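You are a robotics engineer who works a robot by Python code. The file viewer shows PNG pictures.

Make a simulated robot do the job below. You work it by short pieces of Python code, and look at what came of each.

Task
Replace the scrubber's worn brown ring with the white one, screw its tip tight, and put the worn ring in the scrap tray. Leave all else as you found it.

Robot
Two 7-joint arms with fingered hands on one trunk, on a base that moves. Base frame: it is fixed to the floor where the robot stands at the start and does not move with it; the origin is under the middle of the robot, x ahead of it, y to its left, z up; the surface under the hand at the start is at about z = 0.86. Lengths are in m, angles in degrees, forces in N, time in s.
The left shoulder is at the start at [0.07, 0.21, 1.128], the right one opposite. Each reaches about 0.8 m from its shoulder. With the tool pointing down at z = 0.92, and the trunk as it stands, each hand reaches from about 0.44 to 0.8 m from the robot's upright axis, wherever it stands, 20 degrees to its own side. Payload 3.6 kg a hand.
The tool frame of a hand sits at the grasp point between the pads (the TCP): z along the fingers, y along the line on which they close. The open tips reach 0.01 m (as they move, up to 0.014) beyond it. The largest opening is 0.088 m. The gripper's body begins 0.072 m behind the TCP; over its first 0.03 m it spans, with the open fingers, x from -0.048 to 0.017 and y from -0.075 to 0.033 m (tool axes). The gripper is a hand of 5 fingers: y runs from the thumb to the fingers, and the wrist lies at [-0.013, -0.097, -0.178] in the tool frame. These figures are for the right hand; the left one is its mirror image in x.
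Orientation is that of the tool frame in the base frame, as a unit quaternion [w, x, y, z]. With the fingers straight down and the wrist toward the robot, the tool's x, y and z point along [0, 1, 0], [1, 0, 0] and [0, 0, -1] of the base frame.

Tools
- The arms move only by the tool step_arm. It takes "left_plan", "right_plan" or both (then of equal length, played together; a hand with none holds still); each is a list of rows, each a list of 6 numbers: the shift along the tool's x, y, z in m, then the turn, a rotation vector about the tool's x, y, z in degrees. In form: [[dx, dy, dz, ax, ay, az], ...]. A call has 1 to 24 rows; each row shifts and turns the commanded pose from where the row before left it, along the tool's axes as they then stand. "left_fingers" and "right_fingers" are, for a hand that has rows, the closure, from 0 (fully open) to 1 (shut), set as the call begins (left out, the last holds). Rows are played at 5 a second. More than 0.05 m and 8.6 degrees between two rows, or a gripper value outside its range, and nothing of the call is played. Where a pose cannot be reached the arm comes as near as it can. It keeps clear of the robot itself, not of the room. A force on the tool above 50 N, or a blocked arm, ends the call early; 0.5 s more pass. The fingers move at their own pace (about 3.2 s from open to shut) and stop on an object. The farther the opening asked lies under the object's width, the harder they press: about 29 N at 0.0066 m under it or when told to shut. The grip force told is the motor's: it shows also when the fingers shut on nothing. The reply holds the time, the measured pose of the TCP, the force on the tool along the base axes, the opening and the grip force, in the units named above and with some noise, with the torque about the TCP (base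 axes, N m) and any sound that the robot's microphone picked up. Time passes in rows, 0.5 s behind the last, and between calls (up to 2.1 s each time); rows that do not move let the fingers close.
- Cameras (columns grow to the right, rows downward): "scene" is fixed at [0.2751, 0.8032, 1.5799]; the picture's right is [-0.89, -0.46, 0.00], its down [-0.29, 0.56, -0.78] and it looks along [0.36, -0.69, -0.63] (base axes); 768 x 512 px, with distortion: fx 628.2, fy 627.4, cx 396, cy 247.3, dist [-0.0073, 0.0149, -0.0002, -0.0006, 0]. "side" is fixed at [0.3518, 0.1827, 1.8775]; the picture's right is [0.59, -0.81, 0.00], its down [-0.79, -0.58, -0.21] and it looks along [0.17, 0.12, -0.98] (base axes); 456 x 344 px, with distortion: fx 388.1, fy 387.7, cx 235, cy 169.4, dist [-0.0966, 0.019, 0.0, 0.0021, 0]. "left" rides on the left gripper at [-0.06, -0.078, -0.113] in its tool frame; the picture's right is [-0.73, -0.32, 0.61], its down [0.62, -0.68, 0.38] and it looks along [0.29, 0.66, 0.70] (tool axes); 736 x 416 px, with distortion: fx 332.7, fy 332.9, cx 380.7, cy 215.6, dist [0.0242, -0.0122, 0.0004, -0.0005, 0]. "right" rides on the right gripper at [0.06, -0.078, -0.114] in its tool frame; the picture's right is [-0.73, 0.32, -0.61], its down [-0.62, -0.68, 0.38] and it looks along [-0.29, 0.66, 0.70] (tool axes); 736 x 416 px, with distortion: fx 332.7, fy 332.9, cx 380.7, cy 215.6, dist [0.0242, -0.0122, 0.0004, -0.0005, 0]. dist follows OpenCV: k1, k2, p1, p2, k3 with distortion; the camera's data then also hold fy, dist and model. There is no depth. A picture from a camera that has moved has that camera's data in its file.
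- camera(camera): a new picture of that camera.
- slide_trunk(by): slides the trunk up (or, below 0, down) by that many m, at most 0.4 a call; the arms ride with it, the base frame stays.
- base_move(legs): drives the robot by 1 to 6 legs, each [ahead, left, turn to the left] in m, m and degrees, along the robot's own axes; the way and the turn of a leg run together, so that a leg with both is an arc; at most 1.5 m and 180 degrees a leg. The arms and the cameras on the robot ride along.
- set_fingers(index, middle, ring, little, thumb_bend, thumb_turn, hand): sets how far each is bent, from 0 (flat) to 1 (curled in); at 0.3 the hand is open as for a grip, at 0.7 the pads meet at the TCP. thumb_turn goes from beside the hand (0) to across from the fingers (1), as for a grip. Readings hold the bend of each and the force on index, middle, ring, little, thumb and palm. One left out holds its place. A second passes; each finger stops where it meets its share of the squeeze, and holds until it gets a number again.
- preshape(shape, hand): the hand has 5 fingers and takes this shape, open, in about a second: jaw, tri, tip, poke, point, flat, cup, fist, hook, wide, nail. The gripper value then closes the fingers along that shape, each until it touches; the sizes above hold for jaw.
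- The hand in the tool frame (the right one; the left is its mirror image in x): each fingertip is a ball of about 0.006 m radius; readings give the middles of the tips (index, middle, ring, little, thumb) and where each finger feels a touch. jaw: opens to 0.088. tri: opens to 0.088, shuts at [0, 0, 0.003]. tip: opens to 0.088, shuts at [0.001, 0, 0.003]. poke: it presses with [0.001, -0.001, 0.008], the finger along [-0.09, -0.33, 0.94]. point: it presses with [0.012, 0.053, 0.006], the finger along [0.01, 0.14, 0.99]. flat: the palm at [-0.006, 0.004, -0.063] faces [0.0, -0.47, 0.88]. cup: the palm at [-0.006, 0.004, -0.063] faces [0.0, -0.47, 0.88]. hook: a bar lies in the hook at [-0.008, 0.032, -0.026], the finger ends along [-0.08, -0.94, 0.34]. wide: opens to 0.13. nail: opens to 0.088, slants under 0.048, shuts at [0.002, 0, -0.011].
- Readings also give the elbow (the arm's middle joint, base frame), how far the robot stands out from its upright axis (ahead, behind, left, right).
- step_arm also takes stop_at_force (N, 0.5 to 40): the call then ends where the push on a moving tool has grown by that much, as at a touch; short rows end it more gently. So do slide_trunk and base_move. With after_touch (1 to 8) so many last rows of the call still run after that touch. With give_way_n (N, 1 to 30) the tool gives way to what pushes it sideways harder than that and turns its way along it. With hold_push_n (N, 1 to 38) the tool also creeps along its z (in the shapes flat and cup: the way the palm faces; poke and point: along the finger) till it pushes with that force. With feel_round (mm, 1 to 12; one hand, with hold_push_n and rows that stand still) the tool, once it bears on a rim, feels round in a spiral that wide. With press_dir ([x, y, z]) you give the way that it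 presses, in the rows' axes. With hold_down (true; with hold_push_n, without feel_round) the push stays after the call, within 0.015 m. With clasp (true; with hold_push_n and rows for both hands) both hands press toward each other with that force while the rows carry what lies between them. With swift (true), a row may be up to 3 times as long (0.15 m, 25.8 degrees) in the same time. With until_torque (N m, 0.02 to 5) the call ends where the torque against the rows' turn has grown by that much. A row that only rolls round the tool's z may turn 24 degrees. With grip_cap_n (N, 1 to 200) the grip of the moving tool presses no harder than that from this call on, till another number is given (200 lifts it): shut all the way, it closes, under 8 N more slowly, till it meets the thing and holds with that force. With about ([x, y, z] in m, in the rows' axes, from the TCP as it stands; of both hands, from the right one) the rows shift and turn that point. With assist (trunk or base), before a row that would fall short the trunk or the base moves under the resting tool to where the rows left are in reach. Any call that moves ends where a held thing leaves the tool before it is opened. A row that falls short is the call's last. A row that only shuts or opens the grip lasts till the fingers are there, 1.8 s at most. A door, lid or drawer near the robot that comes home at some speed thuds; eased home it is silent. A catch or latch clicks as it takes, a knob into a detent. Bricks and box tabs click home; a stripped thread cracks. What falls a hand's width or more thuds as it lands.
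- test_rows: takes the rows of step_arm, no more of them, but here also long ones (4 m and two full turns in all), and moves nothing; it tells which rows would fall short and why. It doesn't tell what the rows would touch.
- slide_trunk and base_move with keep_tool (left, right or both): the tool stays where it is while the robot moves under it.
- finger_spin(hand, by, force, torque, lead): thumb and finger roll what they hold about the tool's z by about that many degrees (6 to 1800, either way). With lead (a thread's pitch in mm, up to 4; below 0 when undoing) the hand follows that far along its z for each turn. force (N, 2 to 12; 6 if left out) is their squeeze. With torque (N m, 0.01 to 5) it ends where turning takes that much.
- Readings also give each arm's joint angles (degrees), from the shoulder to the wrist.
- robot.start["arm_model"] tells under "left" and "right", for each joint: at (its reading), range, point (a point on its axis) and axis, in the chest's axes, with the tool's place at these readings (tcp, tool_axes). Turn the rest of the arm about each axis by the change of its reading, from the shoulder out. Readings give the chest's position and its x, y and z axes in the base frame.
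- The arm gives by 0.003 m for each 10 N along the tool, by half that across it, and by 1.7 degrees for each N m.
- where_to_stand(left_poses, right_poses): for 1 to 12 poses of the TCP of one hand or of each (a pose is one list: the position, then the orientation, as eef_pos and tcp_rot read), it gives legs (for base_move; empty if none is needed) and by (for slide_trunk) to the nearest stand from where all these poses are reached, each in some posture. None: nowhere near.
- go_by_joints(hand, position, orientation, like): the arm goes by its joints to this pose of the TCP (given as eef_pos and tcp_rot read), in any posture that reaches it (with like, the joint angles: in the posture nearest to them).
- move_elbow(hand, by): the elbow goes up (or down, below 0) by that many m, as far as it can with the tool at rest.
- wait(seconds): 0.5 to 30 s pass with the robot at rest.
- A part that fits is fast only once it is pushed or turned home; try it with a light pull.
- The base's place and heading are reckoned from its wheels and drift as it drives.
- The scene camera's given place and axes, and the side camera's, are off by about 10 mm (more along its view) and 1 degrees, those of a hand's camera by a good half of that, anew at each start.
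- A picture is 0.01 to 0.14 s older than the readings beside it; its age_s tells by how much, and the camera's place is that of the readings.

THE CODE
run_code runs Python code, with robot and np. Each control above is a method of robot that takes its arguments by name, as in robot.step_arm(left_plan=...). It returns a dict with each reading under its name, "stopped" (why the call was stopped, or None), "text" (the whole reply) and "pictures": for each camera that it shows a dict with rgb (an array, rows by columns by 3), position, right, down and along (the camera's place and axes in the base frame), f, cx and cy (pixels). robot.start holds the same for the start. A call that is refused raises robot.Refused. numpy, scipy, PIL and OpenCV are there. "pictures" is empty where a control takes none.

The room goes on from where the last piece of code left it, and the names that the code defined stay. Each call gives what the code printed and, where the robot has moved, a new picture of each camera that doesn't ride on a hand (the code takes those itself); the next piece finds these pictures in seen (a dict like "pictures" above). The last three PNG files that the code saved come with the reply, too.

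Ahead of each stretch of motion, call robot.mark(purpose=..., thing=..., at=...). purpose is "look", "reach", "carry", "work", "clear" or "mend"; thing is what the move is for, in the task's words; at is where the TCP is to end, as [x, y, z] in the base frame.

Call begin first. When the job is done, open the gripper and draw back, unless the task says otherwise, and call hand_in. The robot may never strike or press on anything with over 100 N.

Request:
begin()

```text
The code runs in /workdir/runs/start0.
clock: 0.0
left_eef_pos: [0.3128, 0.4262, 1.281]
left_tcp_rot: [0.0, 0.707, 0.707, 0.0]
left_wrist_force: [0.5, 0.3, 0.0]
left_ft_torque: [-0.02, -0.02, -0.01]
left_gripper_width: 0.0875
left_grasp_force: 0.0
left_shape: jaw
left_bend: [0.3, 0.3, 0.3, 0.3, 0.3, 0.97]
left_finger forces: [0.0, 0.0, 0.1, 0.0, 0.0, 0.1]
left_fingertips: [[-0.005, 0.049, 0.0016], [0.0093, 0.0501, 0.0029], [0.023, 0.0494, 0.0001], [0.0361, 0.0481, -0.0153], [-0.0002, -0.0502, 0.0009]]
left_joint angles: [38.4, 132.4, -5.0, 100.3, 131.7, -80.8, 4.3]
left_elbow: [-0.0341, 0.4394, 1.3048]
right_eef_pos: [0.41, -0.0146, 1.2679]
right_tcp_rot: [0.0, 0.707, 0.707, -0.002]
right_wrist_force: [-0.4, -0.3, 0.1]
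right_ft_torque: [0.03, 0.04, 0.02]
right_gripper_width: 0.0878
right_grasp_force: 0.1
right_shape: jaw
right_bend: [0.3, 0.3, 0.3, 0.3, 0.3, 0.97]
right_finger forces: [0.0, 0.0, 0.1, 0.0, 0.1, 0.1]
right_fingertips: [[0.0052, 0.0488, 0.0023], [-0.0088, 0.0499, 0.0031], [-0.0231, 0.0495, -0.0001], [-0.0361, 0.0481, -0.0162], [-0.0002, -0.0502, 0.0012]]
right_joint angles: [157.3, 20.4, -108.2, 97.0, 117.6, -80.8, 69.7]
right_elbow: [0.1956, -0.2914, 1.3993]
trunk travel left (down, up): [-0.663, 0.277]
robot x, y, heading: [-0.0033, -0.0015, 0.3]
stands out: [0.475, 0.267, 0.515, 0.356]
chest position: [0.001, 0.0019, 1.128]
chest axes: [[1.0, 0.0, -0.0012], [0.0, 1.0, -0.0012], [0.0012, 0.0012, 1.0]]
at 0 s; pictures: scene, side
```

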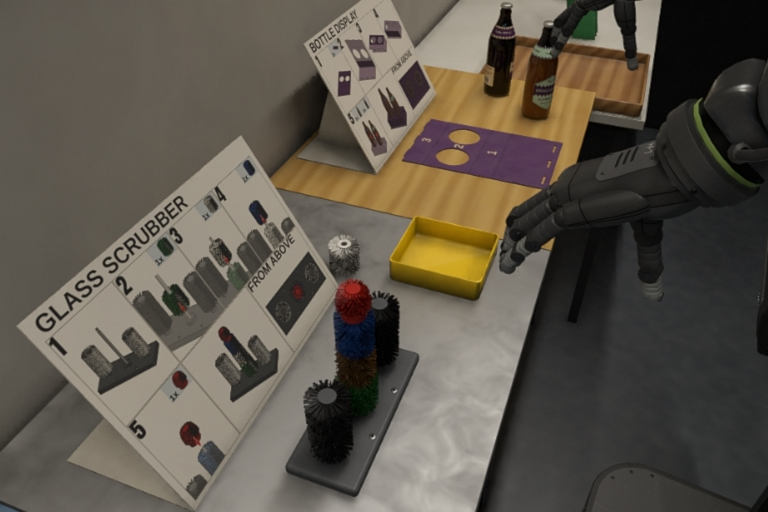

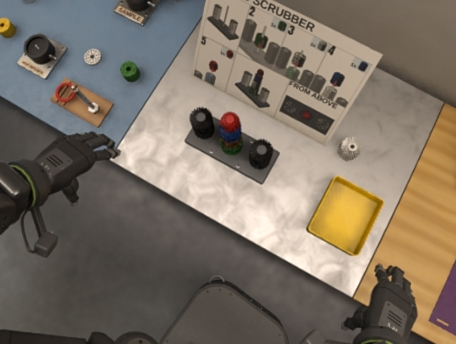

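```python
import cv2, json
from PIL import Image
print(robot.start.keys())
P=robot.start['pictures']
for k,v in P.items():
    print(k,{a:b for a,b in v.items() if a!='rgb'})
print(robot.start['arm_model'])
def crop(img,box,s,name):
    x0,y0,x1,y1=box
    im=Image.fromarray(img[y0:y1,x0:x1]).resize((int((x1-x0)*s),int((y1-y0)*s)),Image.BICUBIC); im.save(name)
crop(P['scene']['rgb'],(0,120,340,512),3.2,'a.png')
crop(P['scene']['rgb'],(270,200,510,512),4,'b.png')
crop(P['side']['rgb'],(170,0,400,260),4.6,'c.png')
```

```text
dict_keys(['stopped', 'text', 'clock', 'left_eef_pos', 'left_tcp_rot', 'left_wrist_force', 'left_ft_torque', 'left_gripper_width', 'left_grasp_force', 'left_shape', 'left_bend', 'left_finger forces', 'left_fingertips', 'left_joint angles', 'left_elbow', 'right_eef_pos', 'right_tcp_rot', 'right_wrist_force', 'right_ft_torque', 'right_gripper_width', 'right_grasp_force', 'right_shape', 'right_bend', 'right_finger forces', 'right_fingertips', 'right_joint angles', 'right_elbow', 'trunk travel left (down, up)', 'robot x, y, heading', 'stands out', 'chest position', 'chest axes', 'pictures', 'arm_model'])
scene {'position': array([0.2751, 0.8032, 1.5799]), 'right': array([-0.8889, -0.4582,  0.    ]), 'down': array([-0.2871,  0.5569, -0.7794]), 'along': array([ 0.3571, -0.6928, -0.6265]), 'f': 628.2, 'cx': 396.0, 'cy': 247.3, 'fy': 627.4, 'dist': array([-0.0073,  0.0149, -0.0002, -0.0006,  0.    ]), 'model': 'radial', 'age_s': 0.042}
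right {'position': array([0.3338, 0.0452, 1.3825]), 'right': array([ 0.3239, -0.7244,  0.6085]), 'down': array([-0.6823, -0.6245, -0.3802]), 'along': array([ 0.6554, -0.292 , -0.6965]), 'f': 332.7, 'cx': 380.7, 'cy': 215.6, 'fy': 332.9, 'dist': array([ 0.0242, -0.0122,  0.0004, -0.0005,  0.    ]), 'model': 'radial', 'age_s': 0.033}
left {'position': array([0.2359, 0.3674, 1.395 ]), 'right': array([-0.3226, -0.728 , -0.605 ]), 'down': array([-0.6826,  0.6217, -0.3841]), 'along': array([ 0.6558,  0.289 , -0.6975]), 'f': 332.7, 'cx': 380.7, 'cy': 215.6, 'fy': 332.9, 'dist': array([ 0.0242, -0.0122,  0.0004, -0.0005,  0.    ]), 'model': 'radial', 'age_s': 0.029}
side {'position': array([0.3518, 0.1827, 1.8775]), 'right': array([ 0.5885, -0.8085,  0.    ]), 'down': array([-0.7905, -0.5754, -0.2099]), 'along': array([ 0.1697,  0.1235, -0.9777]), 'f': 388.1, 'cx': 235.0, 'cy': 169.4, 'fy': 387.7, 'dist': array([-0.0966,  0.019 ,  0.    ,  0.0021,  0.    ]), 'model': 'radial', 'age_s': 0.021}
{'left': {'at': [38.42, 132.4, -5.03, 100.31, 131.65, -80.8, 4.3], 'range': [[-66.0, 170.0], [-23.0, 147.0], [-147.0, 147.0], [2.0, 144.0], [-164.0, 164.0], [-81.0, 81.0], [-172.0, 172.0]], 'point': [[0.0687, 0.141, 0.0004], [0.0687, 0.2089, 0.0005], [0.0301, 0.2768, 0.0491], [-0.0362, 0.4369, 0.1792], [0.0382, 0.4514, 0.2407], [0.2129, 0.4367, 0.3329], [0.246, 0.4367, 0.289]], 'axis': [[0.0, -1.0, -0.0012], [0.7827, -0.0008, 0.6224], [0.4197, -0.7378, -0.5287], [0.3891, 0.6725, -0.6296], [-0.8819, 0.0745, -0.4655], [-0.0598, -0.9971, -0.0464], [-0.6027, -0.001, 0.798]], 'slides': [False, False, False, False, False, False, False], 'tcp': [0.31, 0.4243, 0.1552], 'tool_axes': [[0.0, 1.0, 0.0012], [1.0, 0.0, 0.0011], [0.0011, 0.0012, -1.0]]}, 'right': {'at': [157.34, 20.37, -108.23, 96.97, 117.65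, -80.79, 69.71], 'range': [[-66.0, 170.0], [-23.0, 147.0], [-147.0, 147.0], [2.0, 144.0], [-164.0, 164.0], [-81.0, 81.0], [-172.0, 172.0]], 'point': [[0.0687, -0.1437, 0.0], [0.0687, -0.2117, 0.0], [0.1018, -0.2438, 0.0796], [0.1913, -0.2929, 0.2708], [0.2375, -0.2136, 0.3038], [0.3106, -0.0302, 0.3196], [0.3438, -0.0301, 0.2757]], 'axis': [[0.0, -1.0, -0.0012], [0.9233, 0.0005, -0.3842], [0.3602, -0.3492, 0.8651], [-0.835, 0.2928, 0.4658], [0.3691, 0.9259, 0.0798], [0.7489, -0.3472, 0.5645], [0.6024, 0.0015, -0.7982]], 'slides': [False, False, False, False, False, False, False], 'tcp': [0.4076, -0.0173, 0.1419], 'tool_axes': [[-0.0005, 1.0, 0.0015], [1.0, 0.0005, 0.0007], [0.0007, 0.0015, -1.0]]}}
at 0 s; pictures: a.png, b.png, c.png
```

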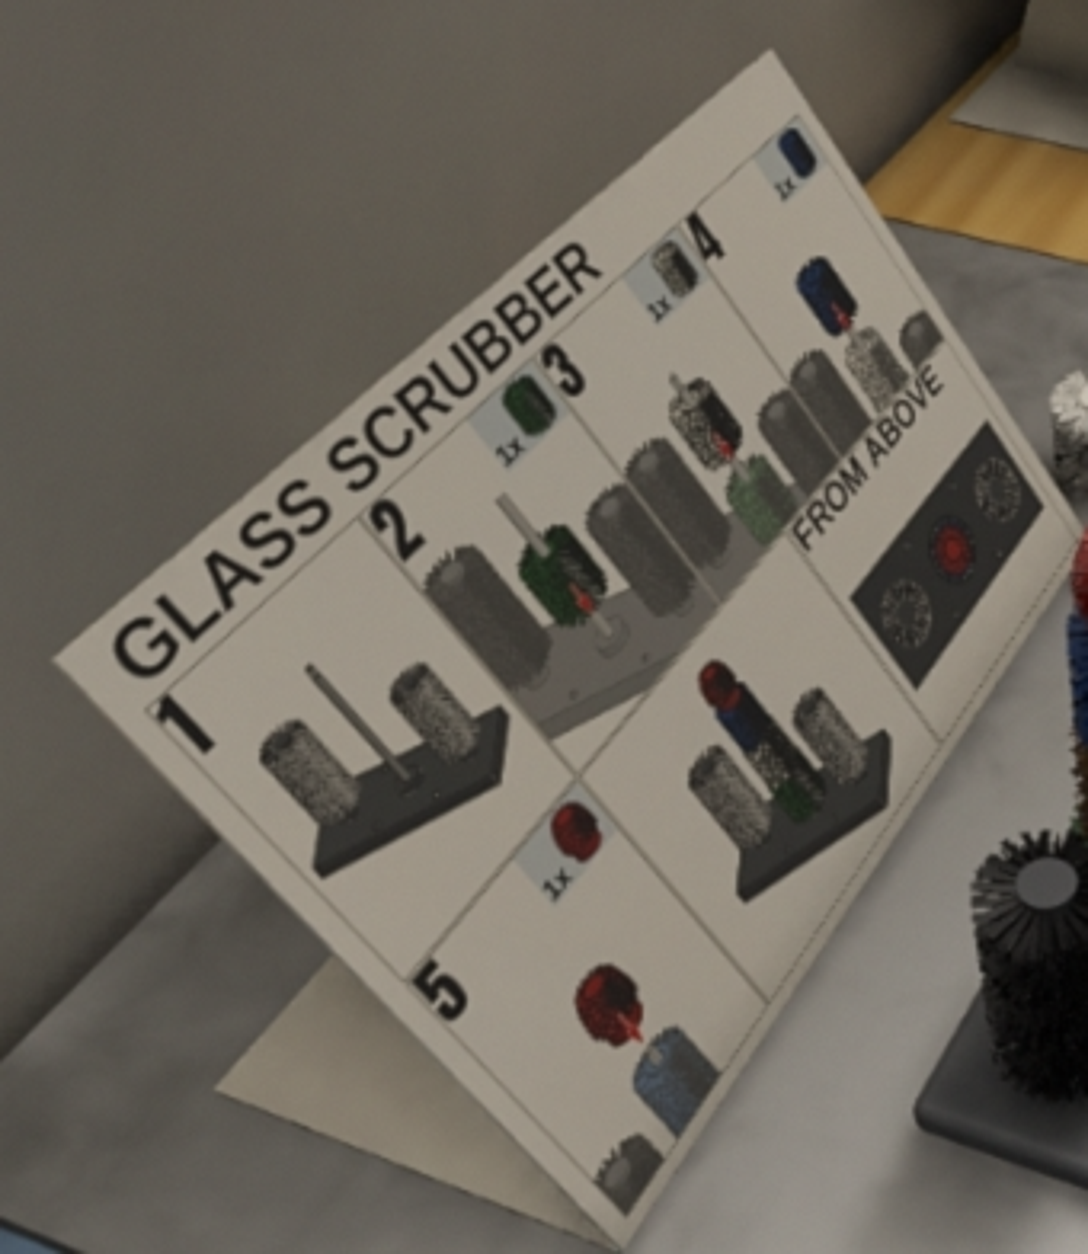

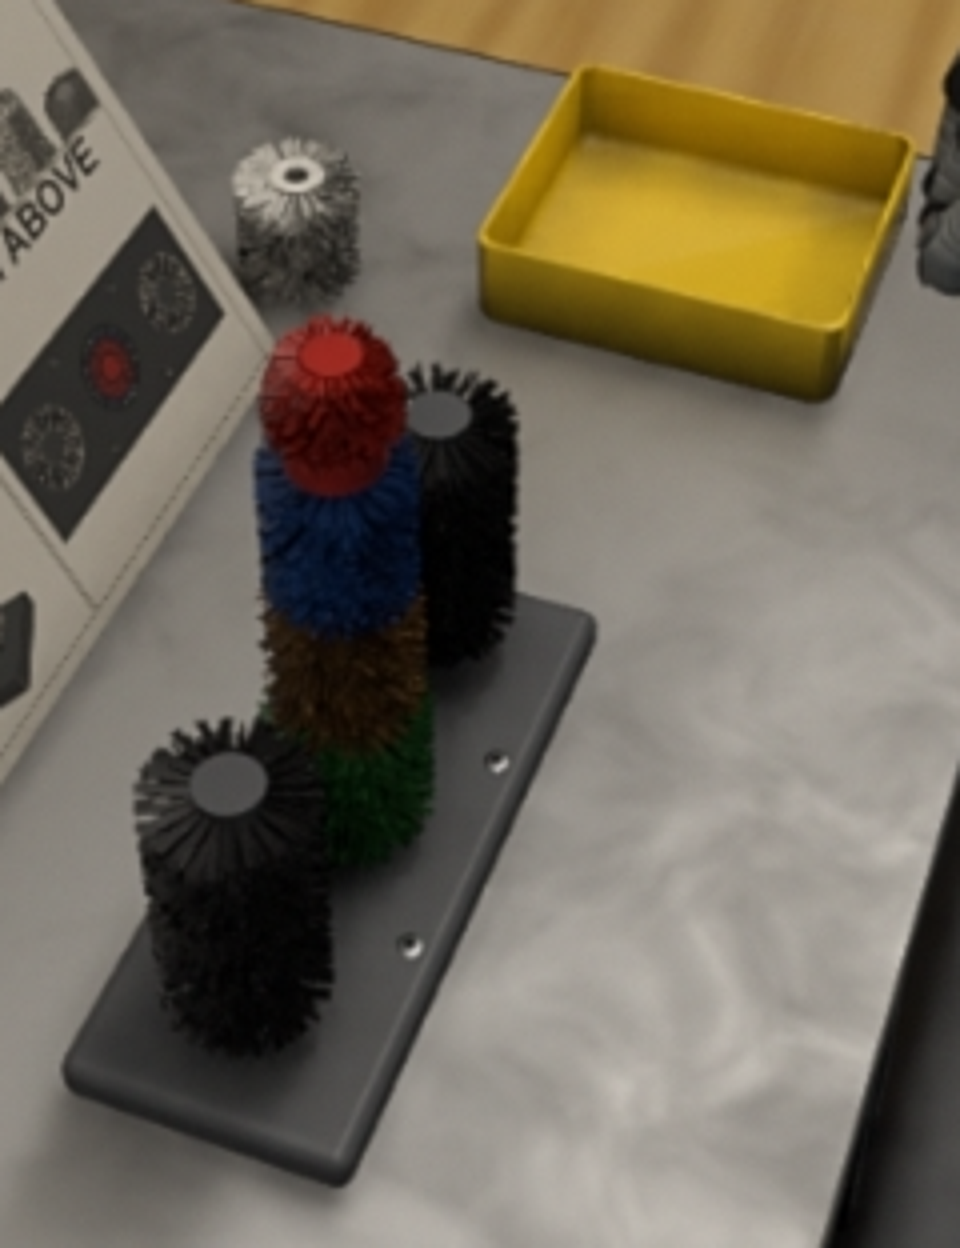

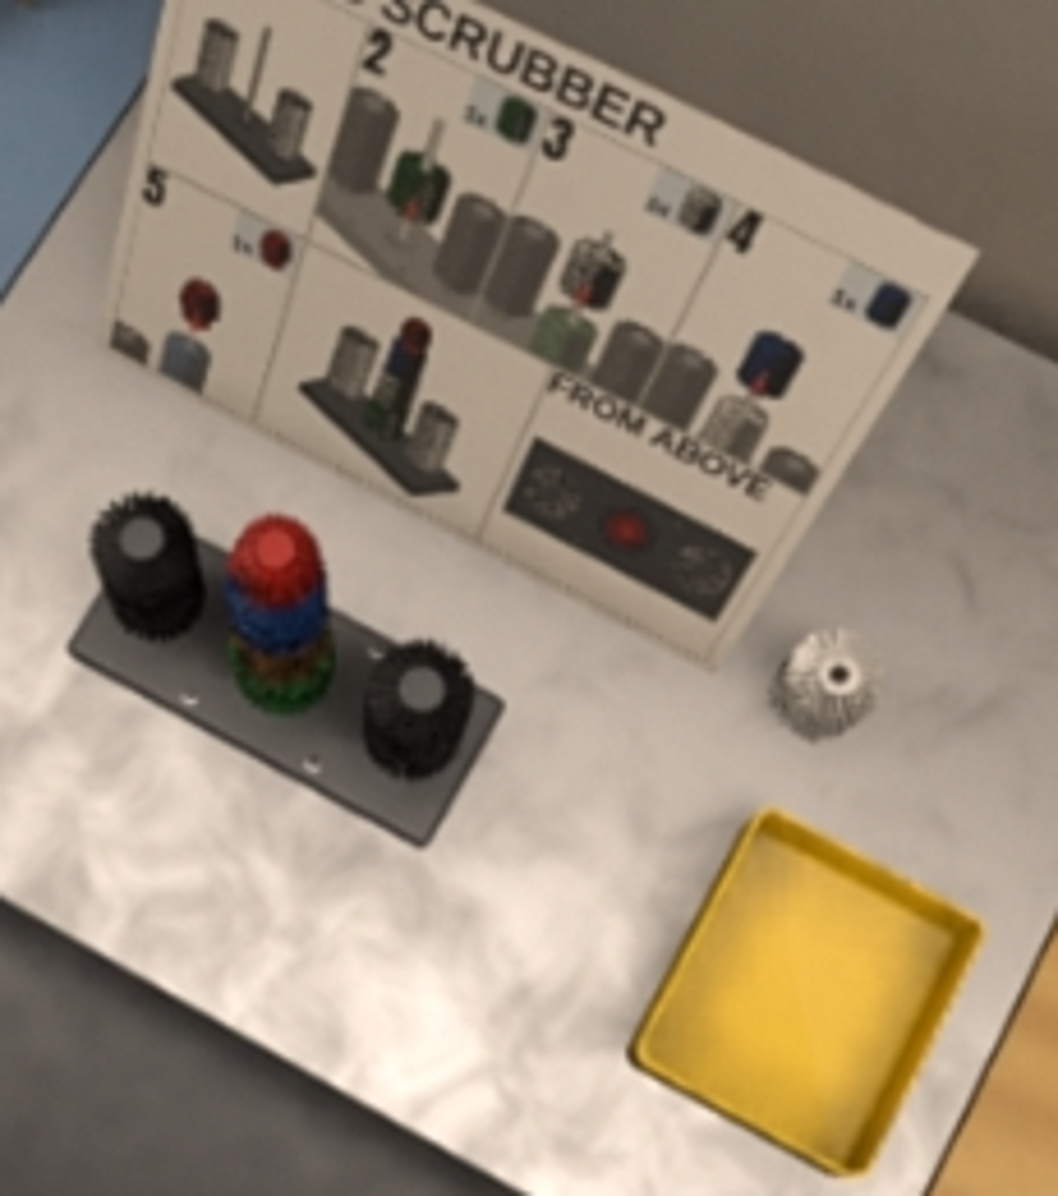

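```python
def ray(c,uv):
    K=np.array([[c['f'],0,c['cx']],[0,c.get('fy',c['f']),c['cy']],[0,0,1]])
    p=cv2.undistortPoints(np.array([[uv]],float),K,np.array(c['dist'],float))[0,0]
    d=p[0]*np.array(c['right'])+p[1]*np.array(c['down'])+np.array(c['along'])
    return np.array(c['position']),d/np.linalg.norm(d)
def proj(c,X):
    X=np.atleast_2d(np.array(X,float))-c['position']
    Y=np.stack([X@c['right'],X@c['down'],X@c['along']],1)
    K=np.array([[c['f'],0,c['cx']],[0,c.get('fy',c['f']),c['cy']],[0,0,1]])
    return cv2.projectPoints(Y,np.zeros(3),np.zeros(3),K,np.array(c['dist'],float))[0][:,0]
def tri(obs):
    A=np.zeros((3,3));b=np.zeros(3);R=[]
    for c,uv in obs:
        o,d=ray(c,uv);M=np.eye(3)-np.outer(d,d);A+=M;b+=M@o;R.append((o,M))
    X=np.linalg.solve(A,b)
    return X.round(4),[round(float(np.linalg.norm(M@(X-o))),4) for o,M in R]
def onz(c,uv,z):
    o,d=ray(c,uv);return (o+d*(z-o[2])/d[2]).round(4)
sc=P['scene'];sd=P['side']
B=lambda x,y:(270+x/4-.5,200+y/4-.5)
C=lambda x,y:(170+x/4.6-.5,y/4.6-.5)
pts={'tip':(B(329,354),C(273,548)),'blackL':(B(229,783),C(142,538)),'blackR':(B(438,414),C(422,691)),'white':(B(297,176),C(839,674)),
'screw1':(B(410,944),C(189,696)),'screw2':(B(497,762),C(312,763)),'cardTR':((771/3.2-.5,120+50/3.2-.5),C(980,250)),
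'tray1':(B(482,238),C(765,810)),'tray2':(B(580,66),C(985,927)),'tray3':(B(912,140),C(862,1180)),'tray4':(B(835,330),C(632,1060)),
'plateFL':(B(345,1165),C(70,650)),'plateFR':(B(595,618),C(425,845))}
for k,(a,b) in pts.items(): print(k,tri([(sc,a),(sd,b)]))
crop(P['left']['rgb'],(0,0,736,416),2,'a.png')
crop(P['right']['rgb'],(0,0,736,416),2,'b.png')
```

```text
tip (array([0.5659, 0.3561, 1.0952]), [0.0033, 0.0033])
blackL (array([0.5572, 0.4363, 0.9976]), [0.0035, 0.0035])
blackR (array([0.5774, 0.2716, 0.9938]), [0.0025, 0.0025])
white (array([0.7449, 0.0949, 0.911 ]), [0.0037, 0.0037])
screw1 (array([0.5253, 0.3903, 0.8804]), [0.0023, 0.0023])
screw2 (array([0.5354, 0.3099, 0.8772]), [0.0024, 0.0024])
cardTR (array([0.8695, 0.1685, 1.1263]), [0.0062, 0.0062])
tray1 (array([0.6584, 0.086 , 0.902 ]), [0.0022, 0.0022])
tray2 (array([ 0.6786, -0.0519,  0.8955]), [0.0013, 0.0013])
tray3 (array([ 0.5217, -0.0702,  0.8946]), [0.0005, 0.0005])
tray4 (array([0.5027, 0.0694, 0.8994]), [0.0008, 0.0008])
plateFL (array([0.5072, 0.4644, 0.8753]), [0.0026, 0.0026])
plateFR (array([0.5357, 0.2302, 0.8717]), [0.0023, 0.0023])
at 0 s; pictures: a.png, b.png
```

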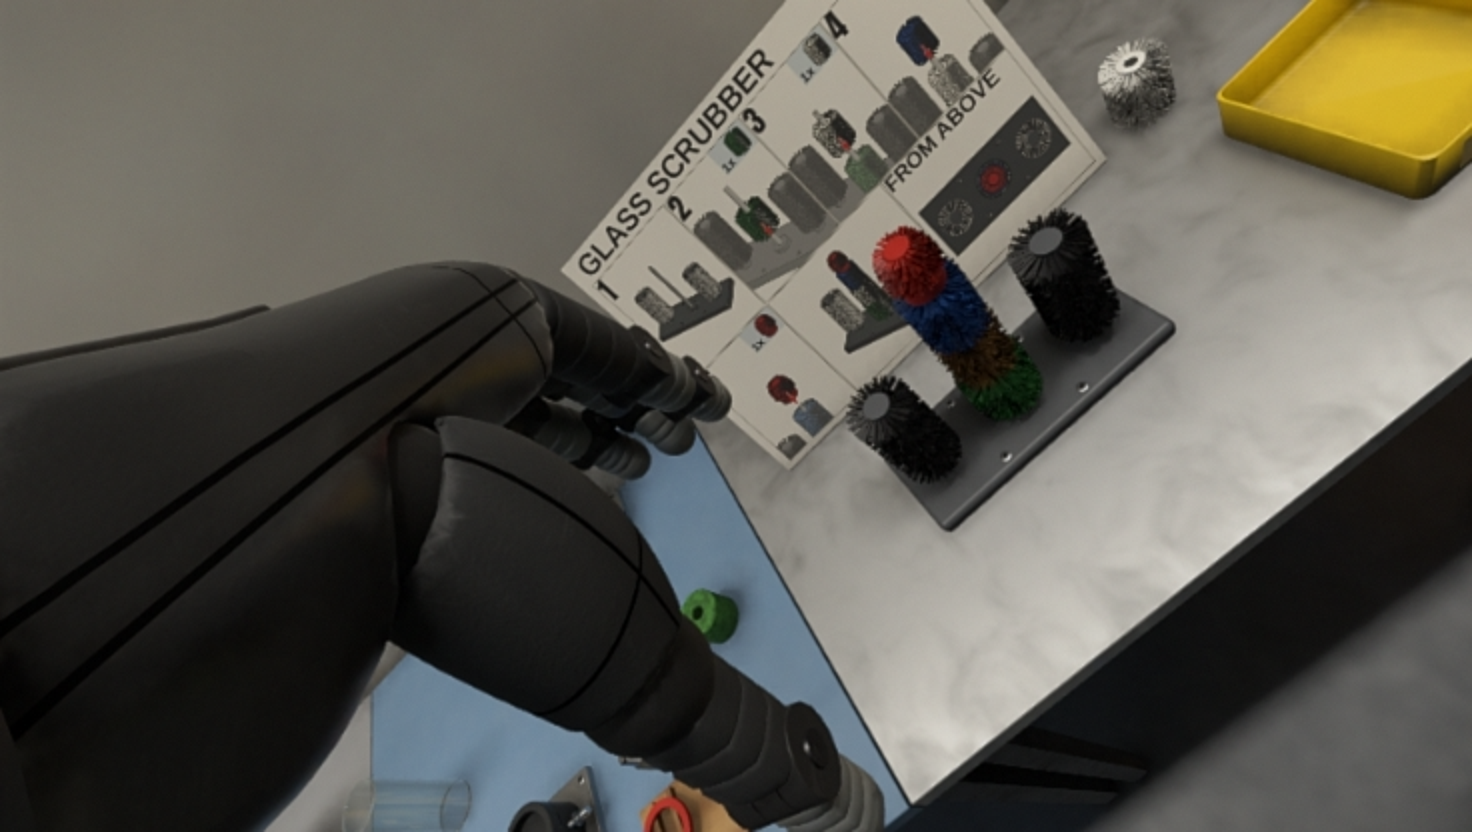

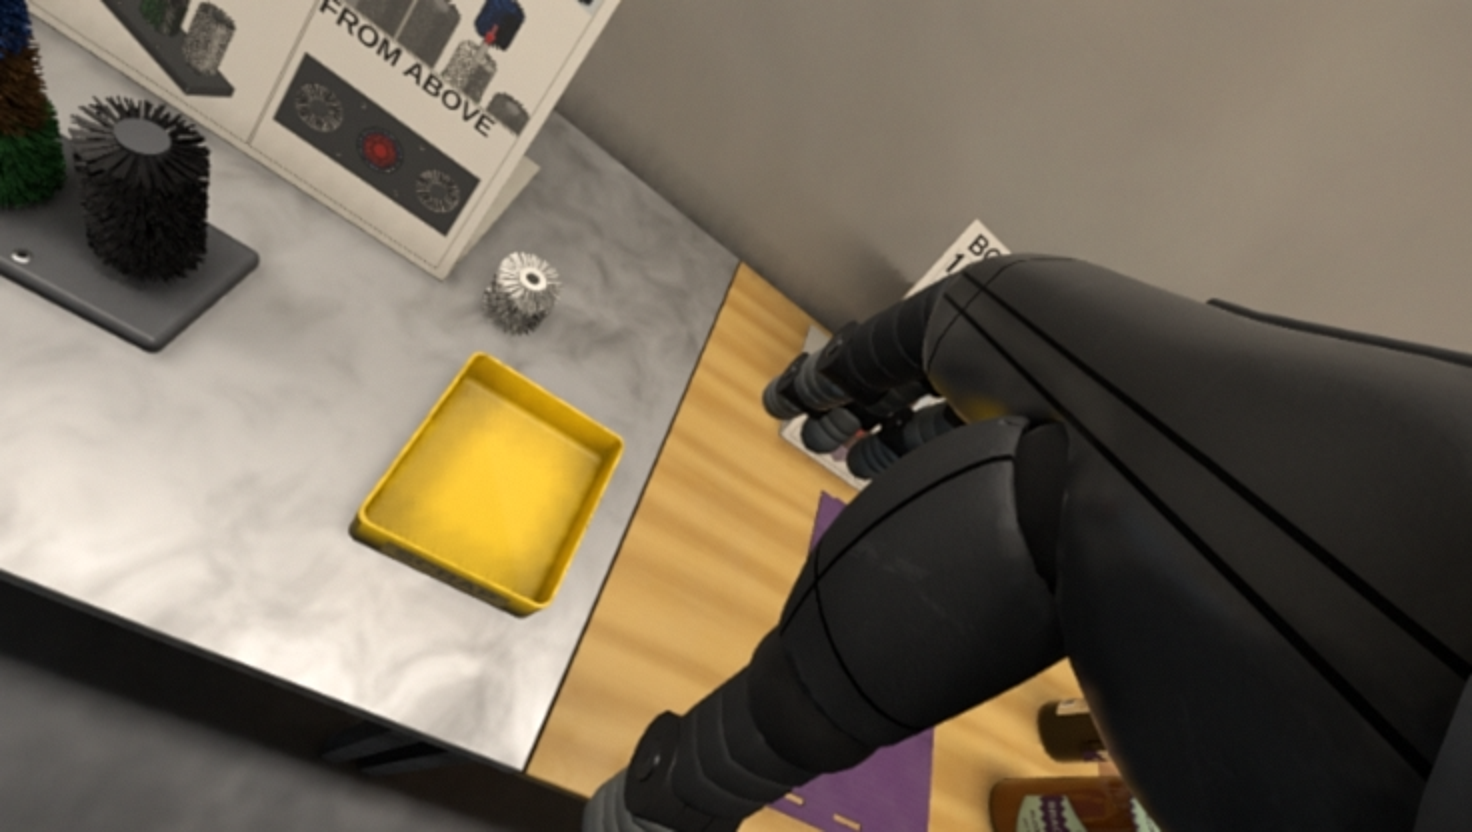

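```python
from scipy.spatial.transform import Rotation as Rot, Slerp
def snap(name,n=4):
    rs=[robot.camera(camera=name) for _ in range(n)]
    c=dict(rs[-1]['pictures'][name])
    c['rgb']=np.mean([r['pictures'][name]['rgb'].astype(float) for r in rs],0).round().astype(np.uint8)
    for k in ['position','right','down','along']:
        c[k]=np.mean([r['pictures'][name][k] for r in rs],0)
    c['name']=name
    c['reads']=[{k:v for k,v in r.items() if k!='pictures'} for r in rs]
    return c
S0={k:snap(k,6) for k in ['scene','side','left','right']}
print(S0['left']['reads'][-1]['text'])
from PIL import ImageDraw
def zoom(c,box,s,name=None,gamma=1.0,marks=None,grid=10):
    img=c['rgb'] if isinstance(c,dict) else c
    x0,y0,x1,y1=[int(v) for v in box]
    x0=max(x0,0);y0=max(y0,0);x1=min(x1,img.shape[1]);y1=min(y1,img.shape[0])
    a=(255*(img[y0:y1,x0:x1]/255.)**gamma).astype(np.uint8)
    im=Image.fromarray(a).resize((int((x1-x0)*s),int((y1-y0)*s)),Image.BICUBIC)
    d=ImageDraw.Draw(im)
    if grid:
        for x in range((x0//grid+1)*grid,x1,grid):
            X=(x-x0+.5)*s; d.line([X,0,X,6],fill=(255,255,0)); d.text((X-8,7),str(x),fill=(255,255,0))
        for y in range((y0//grid+1)*grid,y1,grid):
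            Y=(y-y0+.5)*s; d.line([0,Y,6,Y],fill=(255,255,0)); d.text((8,Y-5),str(y),fill=(255,255,0))
    if marks is not None:
        for m in marks:
            X=(m[0]-x0+.5)*s;Y=(m[1]-y0+.5)*s
            d.ellipse([X-1.5,Y-1.5,X+1.5,Y+1.5],fill=(0,255,255))
    if name: im.save(name)
    return im
zoom(S0['scene'],(290,265,420,440),7,'a.png',0.6)
zoom(S0['left'],(410,90,600,275),6,'b.png',0.6)
zoom(S0['right'],(160,110,330,320),5,'c.png',0.6)
```

```text
taken
at 0 s; pictures: a.png, b.png, c.png
```

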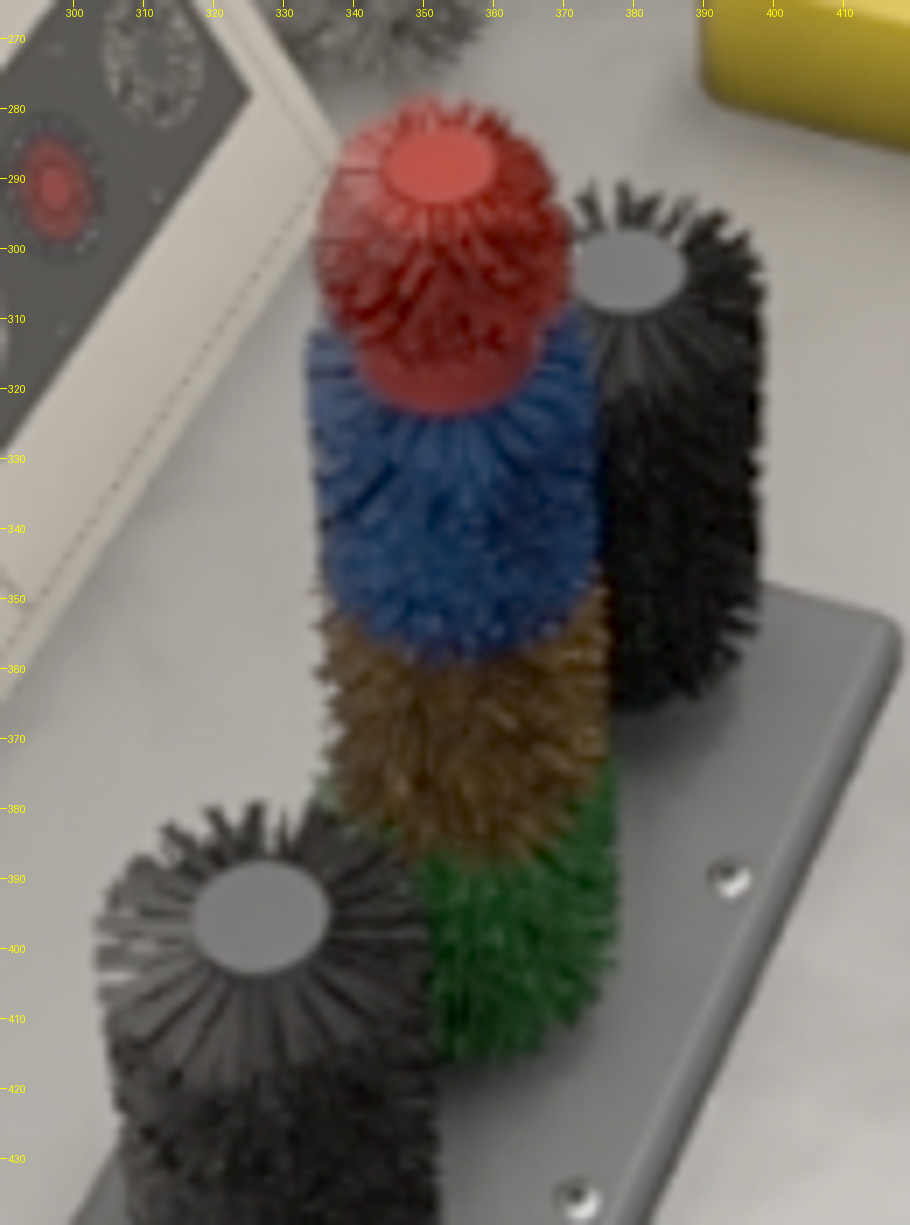

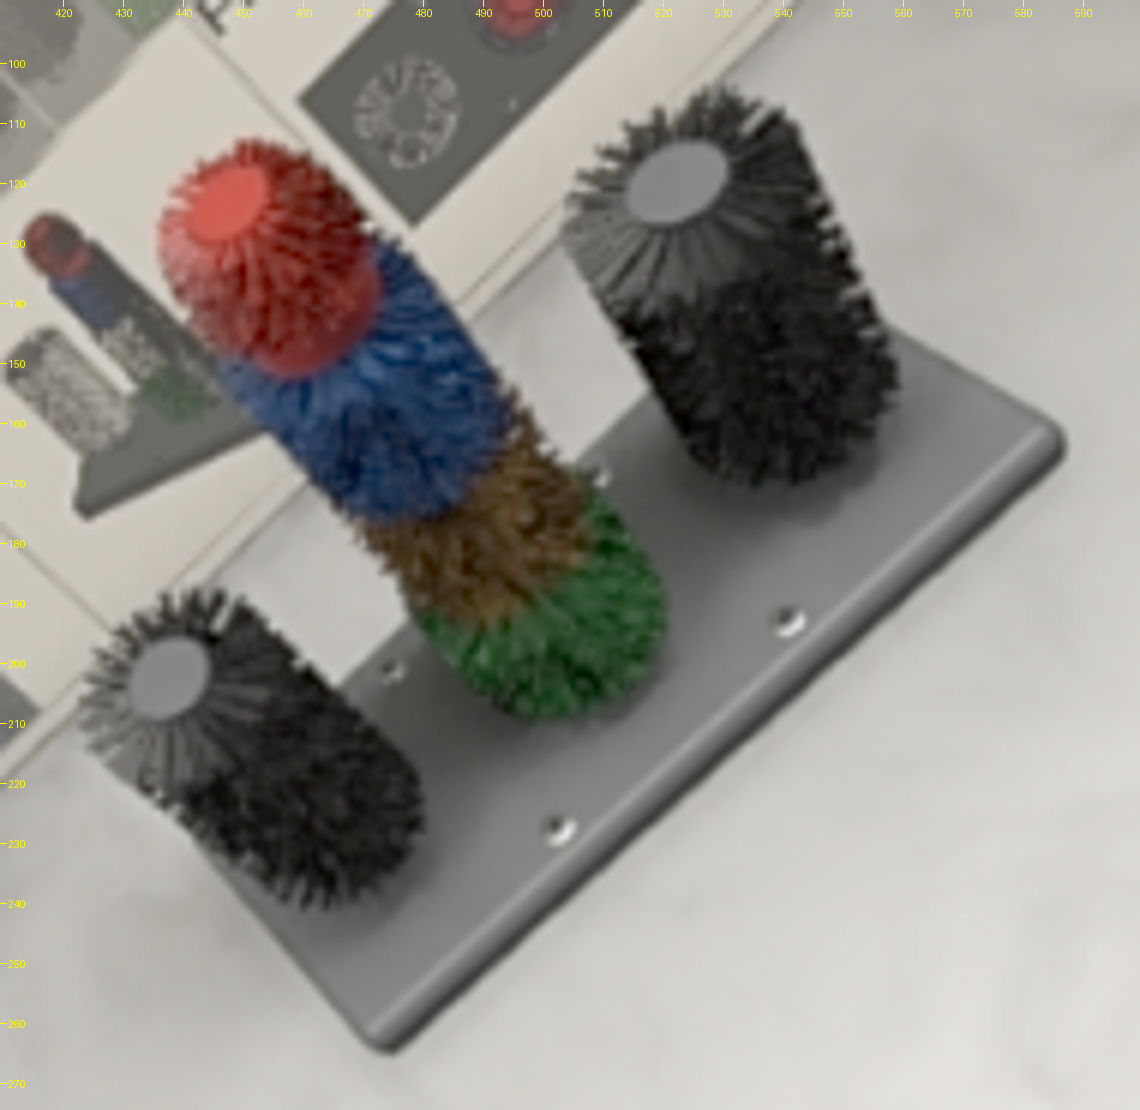

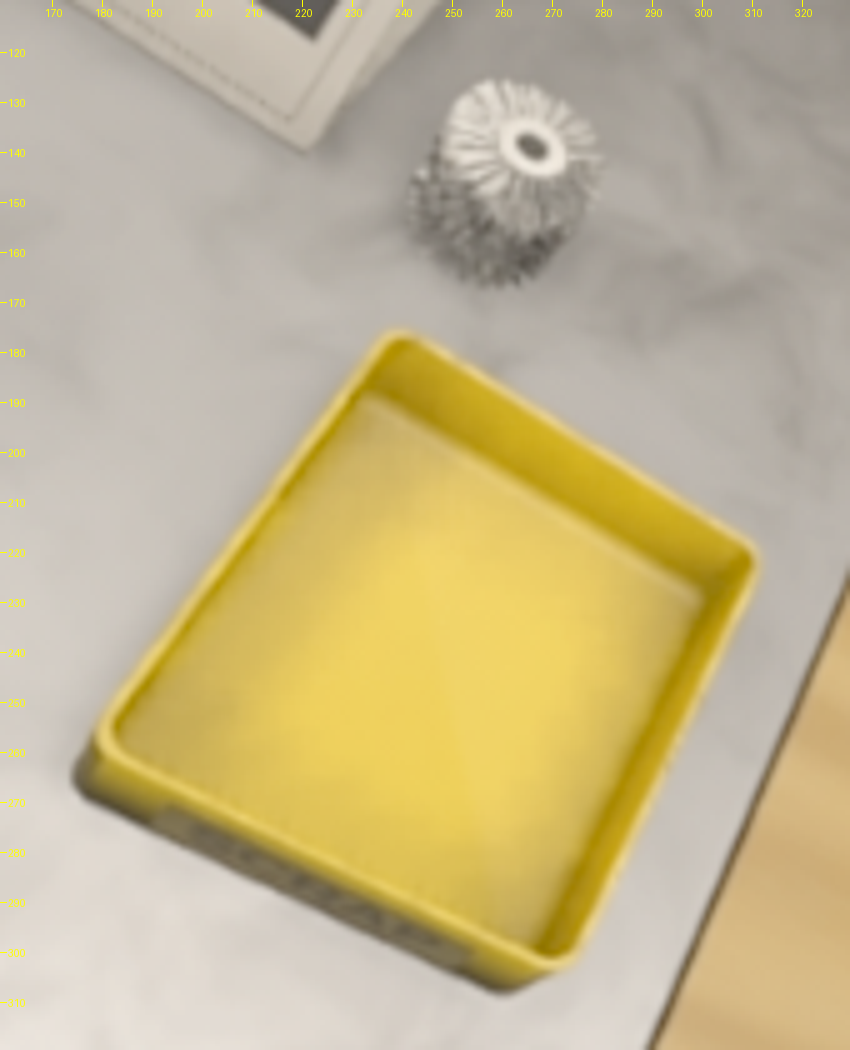

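```python
OB0={'scene':{'tip':(352.1,287.9),'bL':(326.8,395.4),'bR':(379.0,303.0),'white':(343.8,243.5),'s1':(372.0,435.7),'s2':(393.6,390.0),'cTR':(240.4,135.1),'cTL':(16,325.5),'cBL':(194,510.5),'tFR':(551,250),'tBR':(274,187.5)},
'left':{'tip':(447.7,123.3),'bL':(437.6,202.5),'bR':(522.3,119.8),'s1':(502.5,227.5),'s2':(540.7,192.8),'white':(565,31),'cTL':(280,135),'cBL':(394.5,234),'cBR':(552.5,79),'tFL':(455,402)},
'right':{'white':(265.9,138.8),'bR':(70.5,67.5),'s2':(10,127.5),'cBR':(220.5,139.8),'tFR':(262,385),'tBR':(369,130.5)},
'side':{'tip':C(273,548),'bL':C(142,538),'bR':C(422,691),'white':C(839,674),'s1':C(189,696),'s2':C(312,763),'cTR':C(980,250),'cBR':C(716,668),'tFR':(353,297),'tFL':(111,160),'tBR':(444,102)}}
def montage(items,name,r=12,s=7,cols=7,gamma=0.7):
    W=2*r*s
    rows=(len(items)+cols-1)//cols
    M=Image.new('RGB',(cols*(W+4),rows*(W+4)))
    for i,(c,uv,lab) in enumerate(items):
        A=np.array([[1/s,0,uv[0]-r+0.5/s],[0,1/s,uv[1]-r+0.5/s]])
        a=cv2.warpAffine(c['rgb'],A,(W,W),flags=cv2.INTER_CUBIC|cv2.WARP_INVERSE_MAP)
        a=(255*(a/255.)**gamma).astype(np.uint8)
        im=Image.fromarray(a);d=ImageDraw.Draw(im)
        d.ellipse([W/2-2,W/2-2,W/2+1,W/2+1],fill=(0,255,255)); d.text((2,2),lab,fill=(255,255,0))
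        M.paste(im,((i%cols)*(W+4),(i//cols)*(W+4)))
    M.save(name)
montage([(S0[k],uv,k+' '+n) for k in OB0 for n,uv in OB0[k].items()],'a.png')
```

```text
at 0 s; pictures: a.png
```

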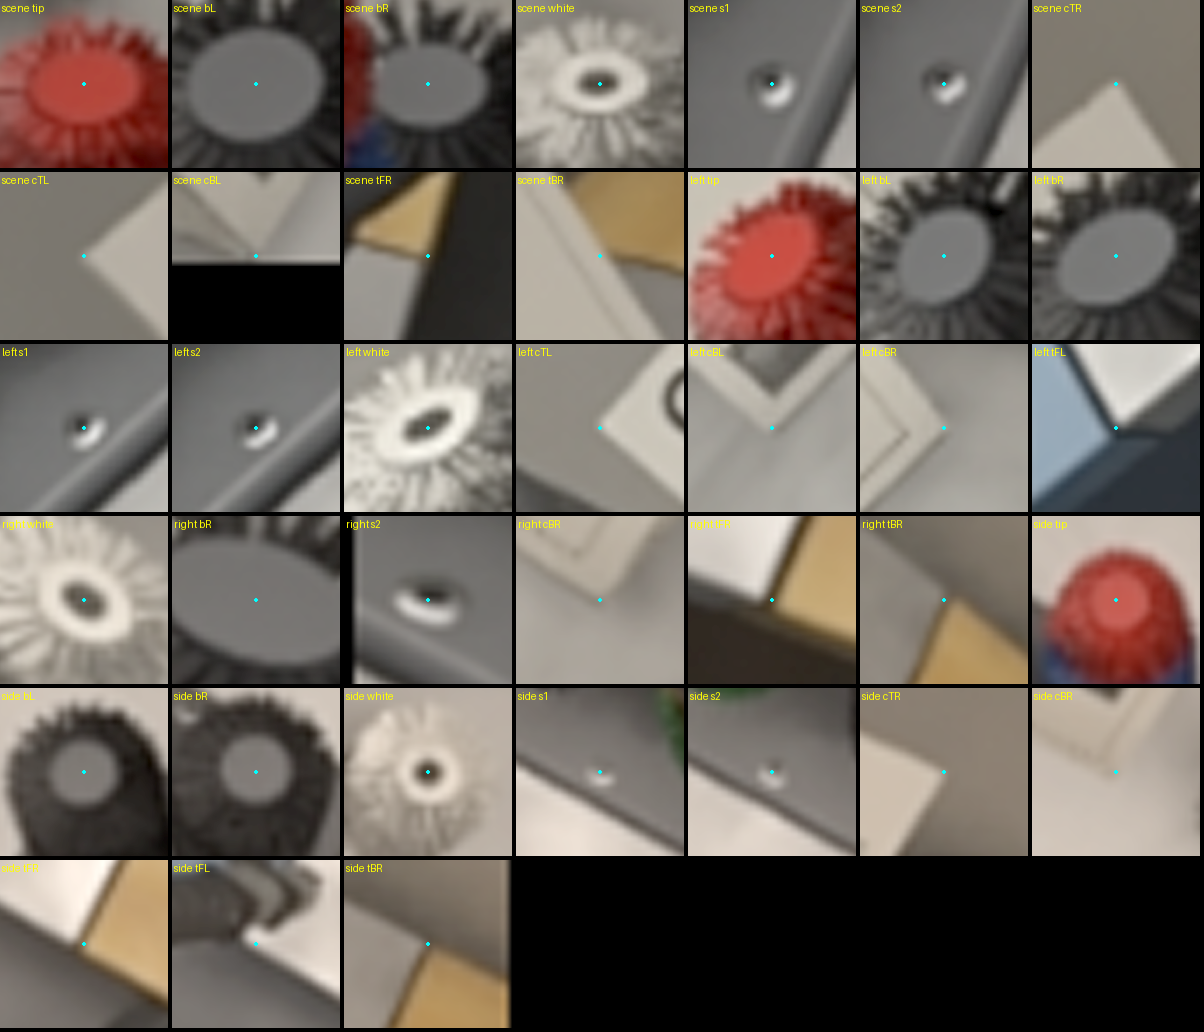

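```python
from scipy.optimize import least_squares
OB0['scene']['tFR']=(550.3,250.3); del OB0['scene']['tBR']; OB0['scene']['white']=(343.6,243.3)
OB0['right']['tFR']=(261.2,385.2); OB0['side']['tFR']=(352.2,296.8); OB0['side']['tFL']=(108.8,159.4); OB0['side']['tBR']=(443.6,101.8)
OB0['left']['white']=(564.8,30.6)
VIEWS=[(S0[k],OB0[k],0) for k in OB0]
CN=['scene','side','left','right']
CAL={k:np.zeros(6) for k in CN}; STAND={0:np.zeros(3)}
def corr(c,cal=None,st=None):
    p=CAL[c['name']] if cal is None else cal
    R=np.stack([c['right'],c['down'],c['along']],1)
    U,_,Vt=np.linalg.svd(R);R=U@Vt
    pos=c['position']+R@p[:3]; R2=R@Rot.from_rotvec(p[3:]).as_matrix()
    if st is not None:
        Q=Rot.from_rotvec([0,0,st[2]]).as_matrix(); pos=Q@pos+[st[0],st[1],0]; R2=Q@R2
    d=dict(c); d.update(position=pos,right=R2[:,0],down=R2[:,1],along=R2[:,2]); return d
def bundle(views,refstand=0,extra=None,verbose=True):
    names=sorted({n for v in views for n in v[1]})
    names=[n for n in names if sum(n in v[1] for v in views)>=2]
    X0=[tri([(v[0],v[1][n]) for v in views if n in v[1]])[0] for n in names]
    sts=sorted({v[2] for v in views}-{refstand})
    def unpack(x):
        cal={k:x[6*i:6*i+6] for i,k in enumerate(CN)}
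        st={s:x[24+3*i:27+3*i] for i,s in enumerate(sts)}; st[refstand]=np.zeros(3)
        o=24+3*len(sts)
        return cal,st,{n:x[o+3*i:o+3*i+3] for i,n in enumerate(names)}
    def res(x):
        cal,st,X=unpack(x); r=[]
        for c,ob,s in views:
            cc=corr(c,cal[c['name']],st[s]); ns=[n for n in ob if n in X]
            if ns: r+=list(((proj(cc,[X[n] for n in ns])-np.array([ob[n] for n in ns]))/0.4).ravel())
        for k in CN:
            sp,sa=(0.008,0.012) if k in('scene','side') else (0.004,0.007)
            r+=list(cal[k][:3]/sp)+list(cal[k][3:]/sa)
        for s in sts: r+=list(st[s]/[0.01,0.01,0.015])
        r+=[(X['bL'][2]-X['bR'][2])/0.0003,(X['s1'][2]-X['s2'][2])/0.0005,(X['tFR'][2]-X['tFL'][2])/0.001,(X['tFR'][2]-X['tBR'][2])/0.001,(X['cTL'][2]-X['cTR'][2])/0.001,(X['cBL'][2]-X['cBR'][2])/0.001]
        if extra: r+=list(extra(cal,st,X))
        return np.array(r)
    x0=np.concatenate([np.zeros(24+3*len(sts)),np.ravel(X0)])
    s=least_squares(res,x0,x_scale=0.01,loss='soft_l1',f_scale=2)
    cal,st,X=unpack(s.x)
    sd_=np.sqrt(np.diag(np.linalg.inv(s.jac.T@s.jac))); _,_,SX=unpack(sd_)
    if verbose:
        print('cost',s.cost,len(s.fun),'max',np.abs(s.fun).max())
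        for k in CN: print(k,(cal[k][:3]*1000).round(1),np.degrees(cal[k][3:]).round(2))
        print(st)
        for n in names: print(n,X[n].round(4),(SX[n]*1000).round(1))
    return cal,st,X
CAL,STAND,X=bundle(VIEWS)
scn=corr(S0['scene']); sdd=corr(S0['side'])
for z in (0.2,0.3,0.4): print(z,onz(sdd,(218,279),z),onz(sdd,(285,330),z),onz(scn,(612,465),z))
print(tri([(sdd,(218,279)),(scn,(612,465))]),tri([(sdd,(285,330)),(scn,(612,465))]))
```

```text
cost 10.452748274383133 104 max 1.4826534076253495
scene [ 1.2 -3.3 -6.3] [ 0.06  0.19 -0.44]
side [ 3.2  2.8 10.8] [-0.25 -0.58 -0.07]
left [ 0.1  2.2 -0.5] [ 0.3   0.18 -0.32]
right [ 2.2 -1.4  0.7] [ 0.02 -0.08  0.42]
{0: array([0., 0., 0.])}
bL [0.5485 0.4354 1.0029] [4.2 3.6 5.6]
bR [0.5683 0.2735 1.003 ] [4.3 3.2 5.6]
cBL [0.6585 0.5701 0.8733] [5.5 4.7 7.2]
cBR [0.7094 0.1568 0.8733] [5.8 3.9 7.2]
cTL [0.8049 0.5886 1.133 ] [6.6 4.9 4.9]
cTR [0.8553 0.1735 1.1329] [6.8 4.1 5. ]
s1 [0.5166 0.3894 0.8863] [4.2 3.5 6.9]
s2 [0.5263 0.3104 0.8861] [4.3 3.3 6.9]
tBR [ 1.0153 -0.0444  0.869 ] [10.   6.   7.6]
tFL [0.3388 0.6017 0.8689] [3.8 5.1 7.6]
tFR [ 0.4268 -0.1157  0.869 ] [4.  5.7 7.5]
tip [0.5583 0.3544 1.1001] [4.1 3.2 4.7]
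white [0.7311 0.102  0.9242] [5.9 4.1 6.7]
0.2 [0.2066 0.1807 0.2   ] [ 0.2036 -0.1631  0.2   ] [ 0.1898 -0.2205  0.2   ]
0.3 [0.2154 0.1806 0.3   ] [ 0.2126 -0.1425  0.3   ] [ 0.1958 -0.1465  0.3   ]
0.4 [0.2242 0.1806 0.4   ] [ 0.2216 -0.1219  0.4   ] [ 0.2018 -0.0725  0.4   ]
(array([0.238 , 0.1798, 0.7388]), [0.016, 0.016]) (array([ 0.2045, -0.1423,  0.3041]), [0.0085, 0.0085])
at 0 s; pictures: none, as the robot has not moved
```

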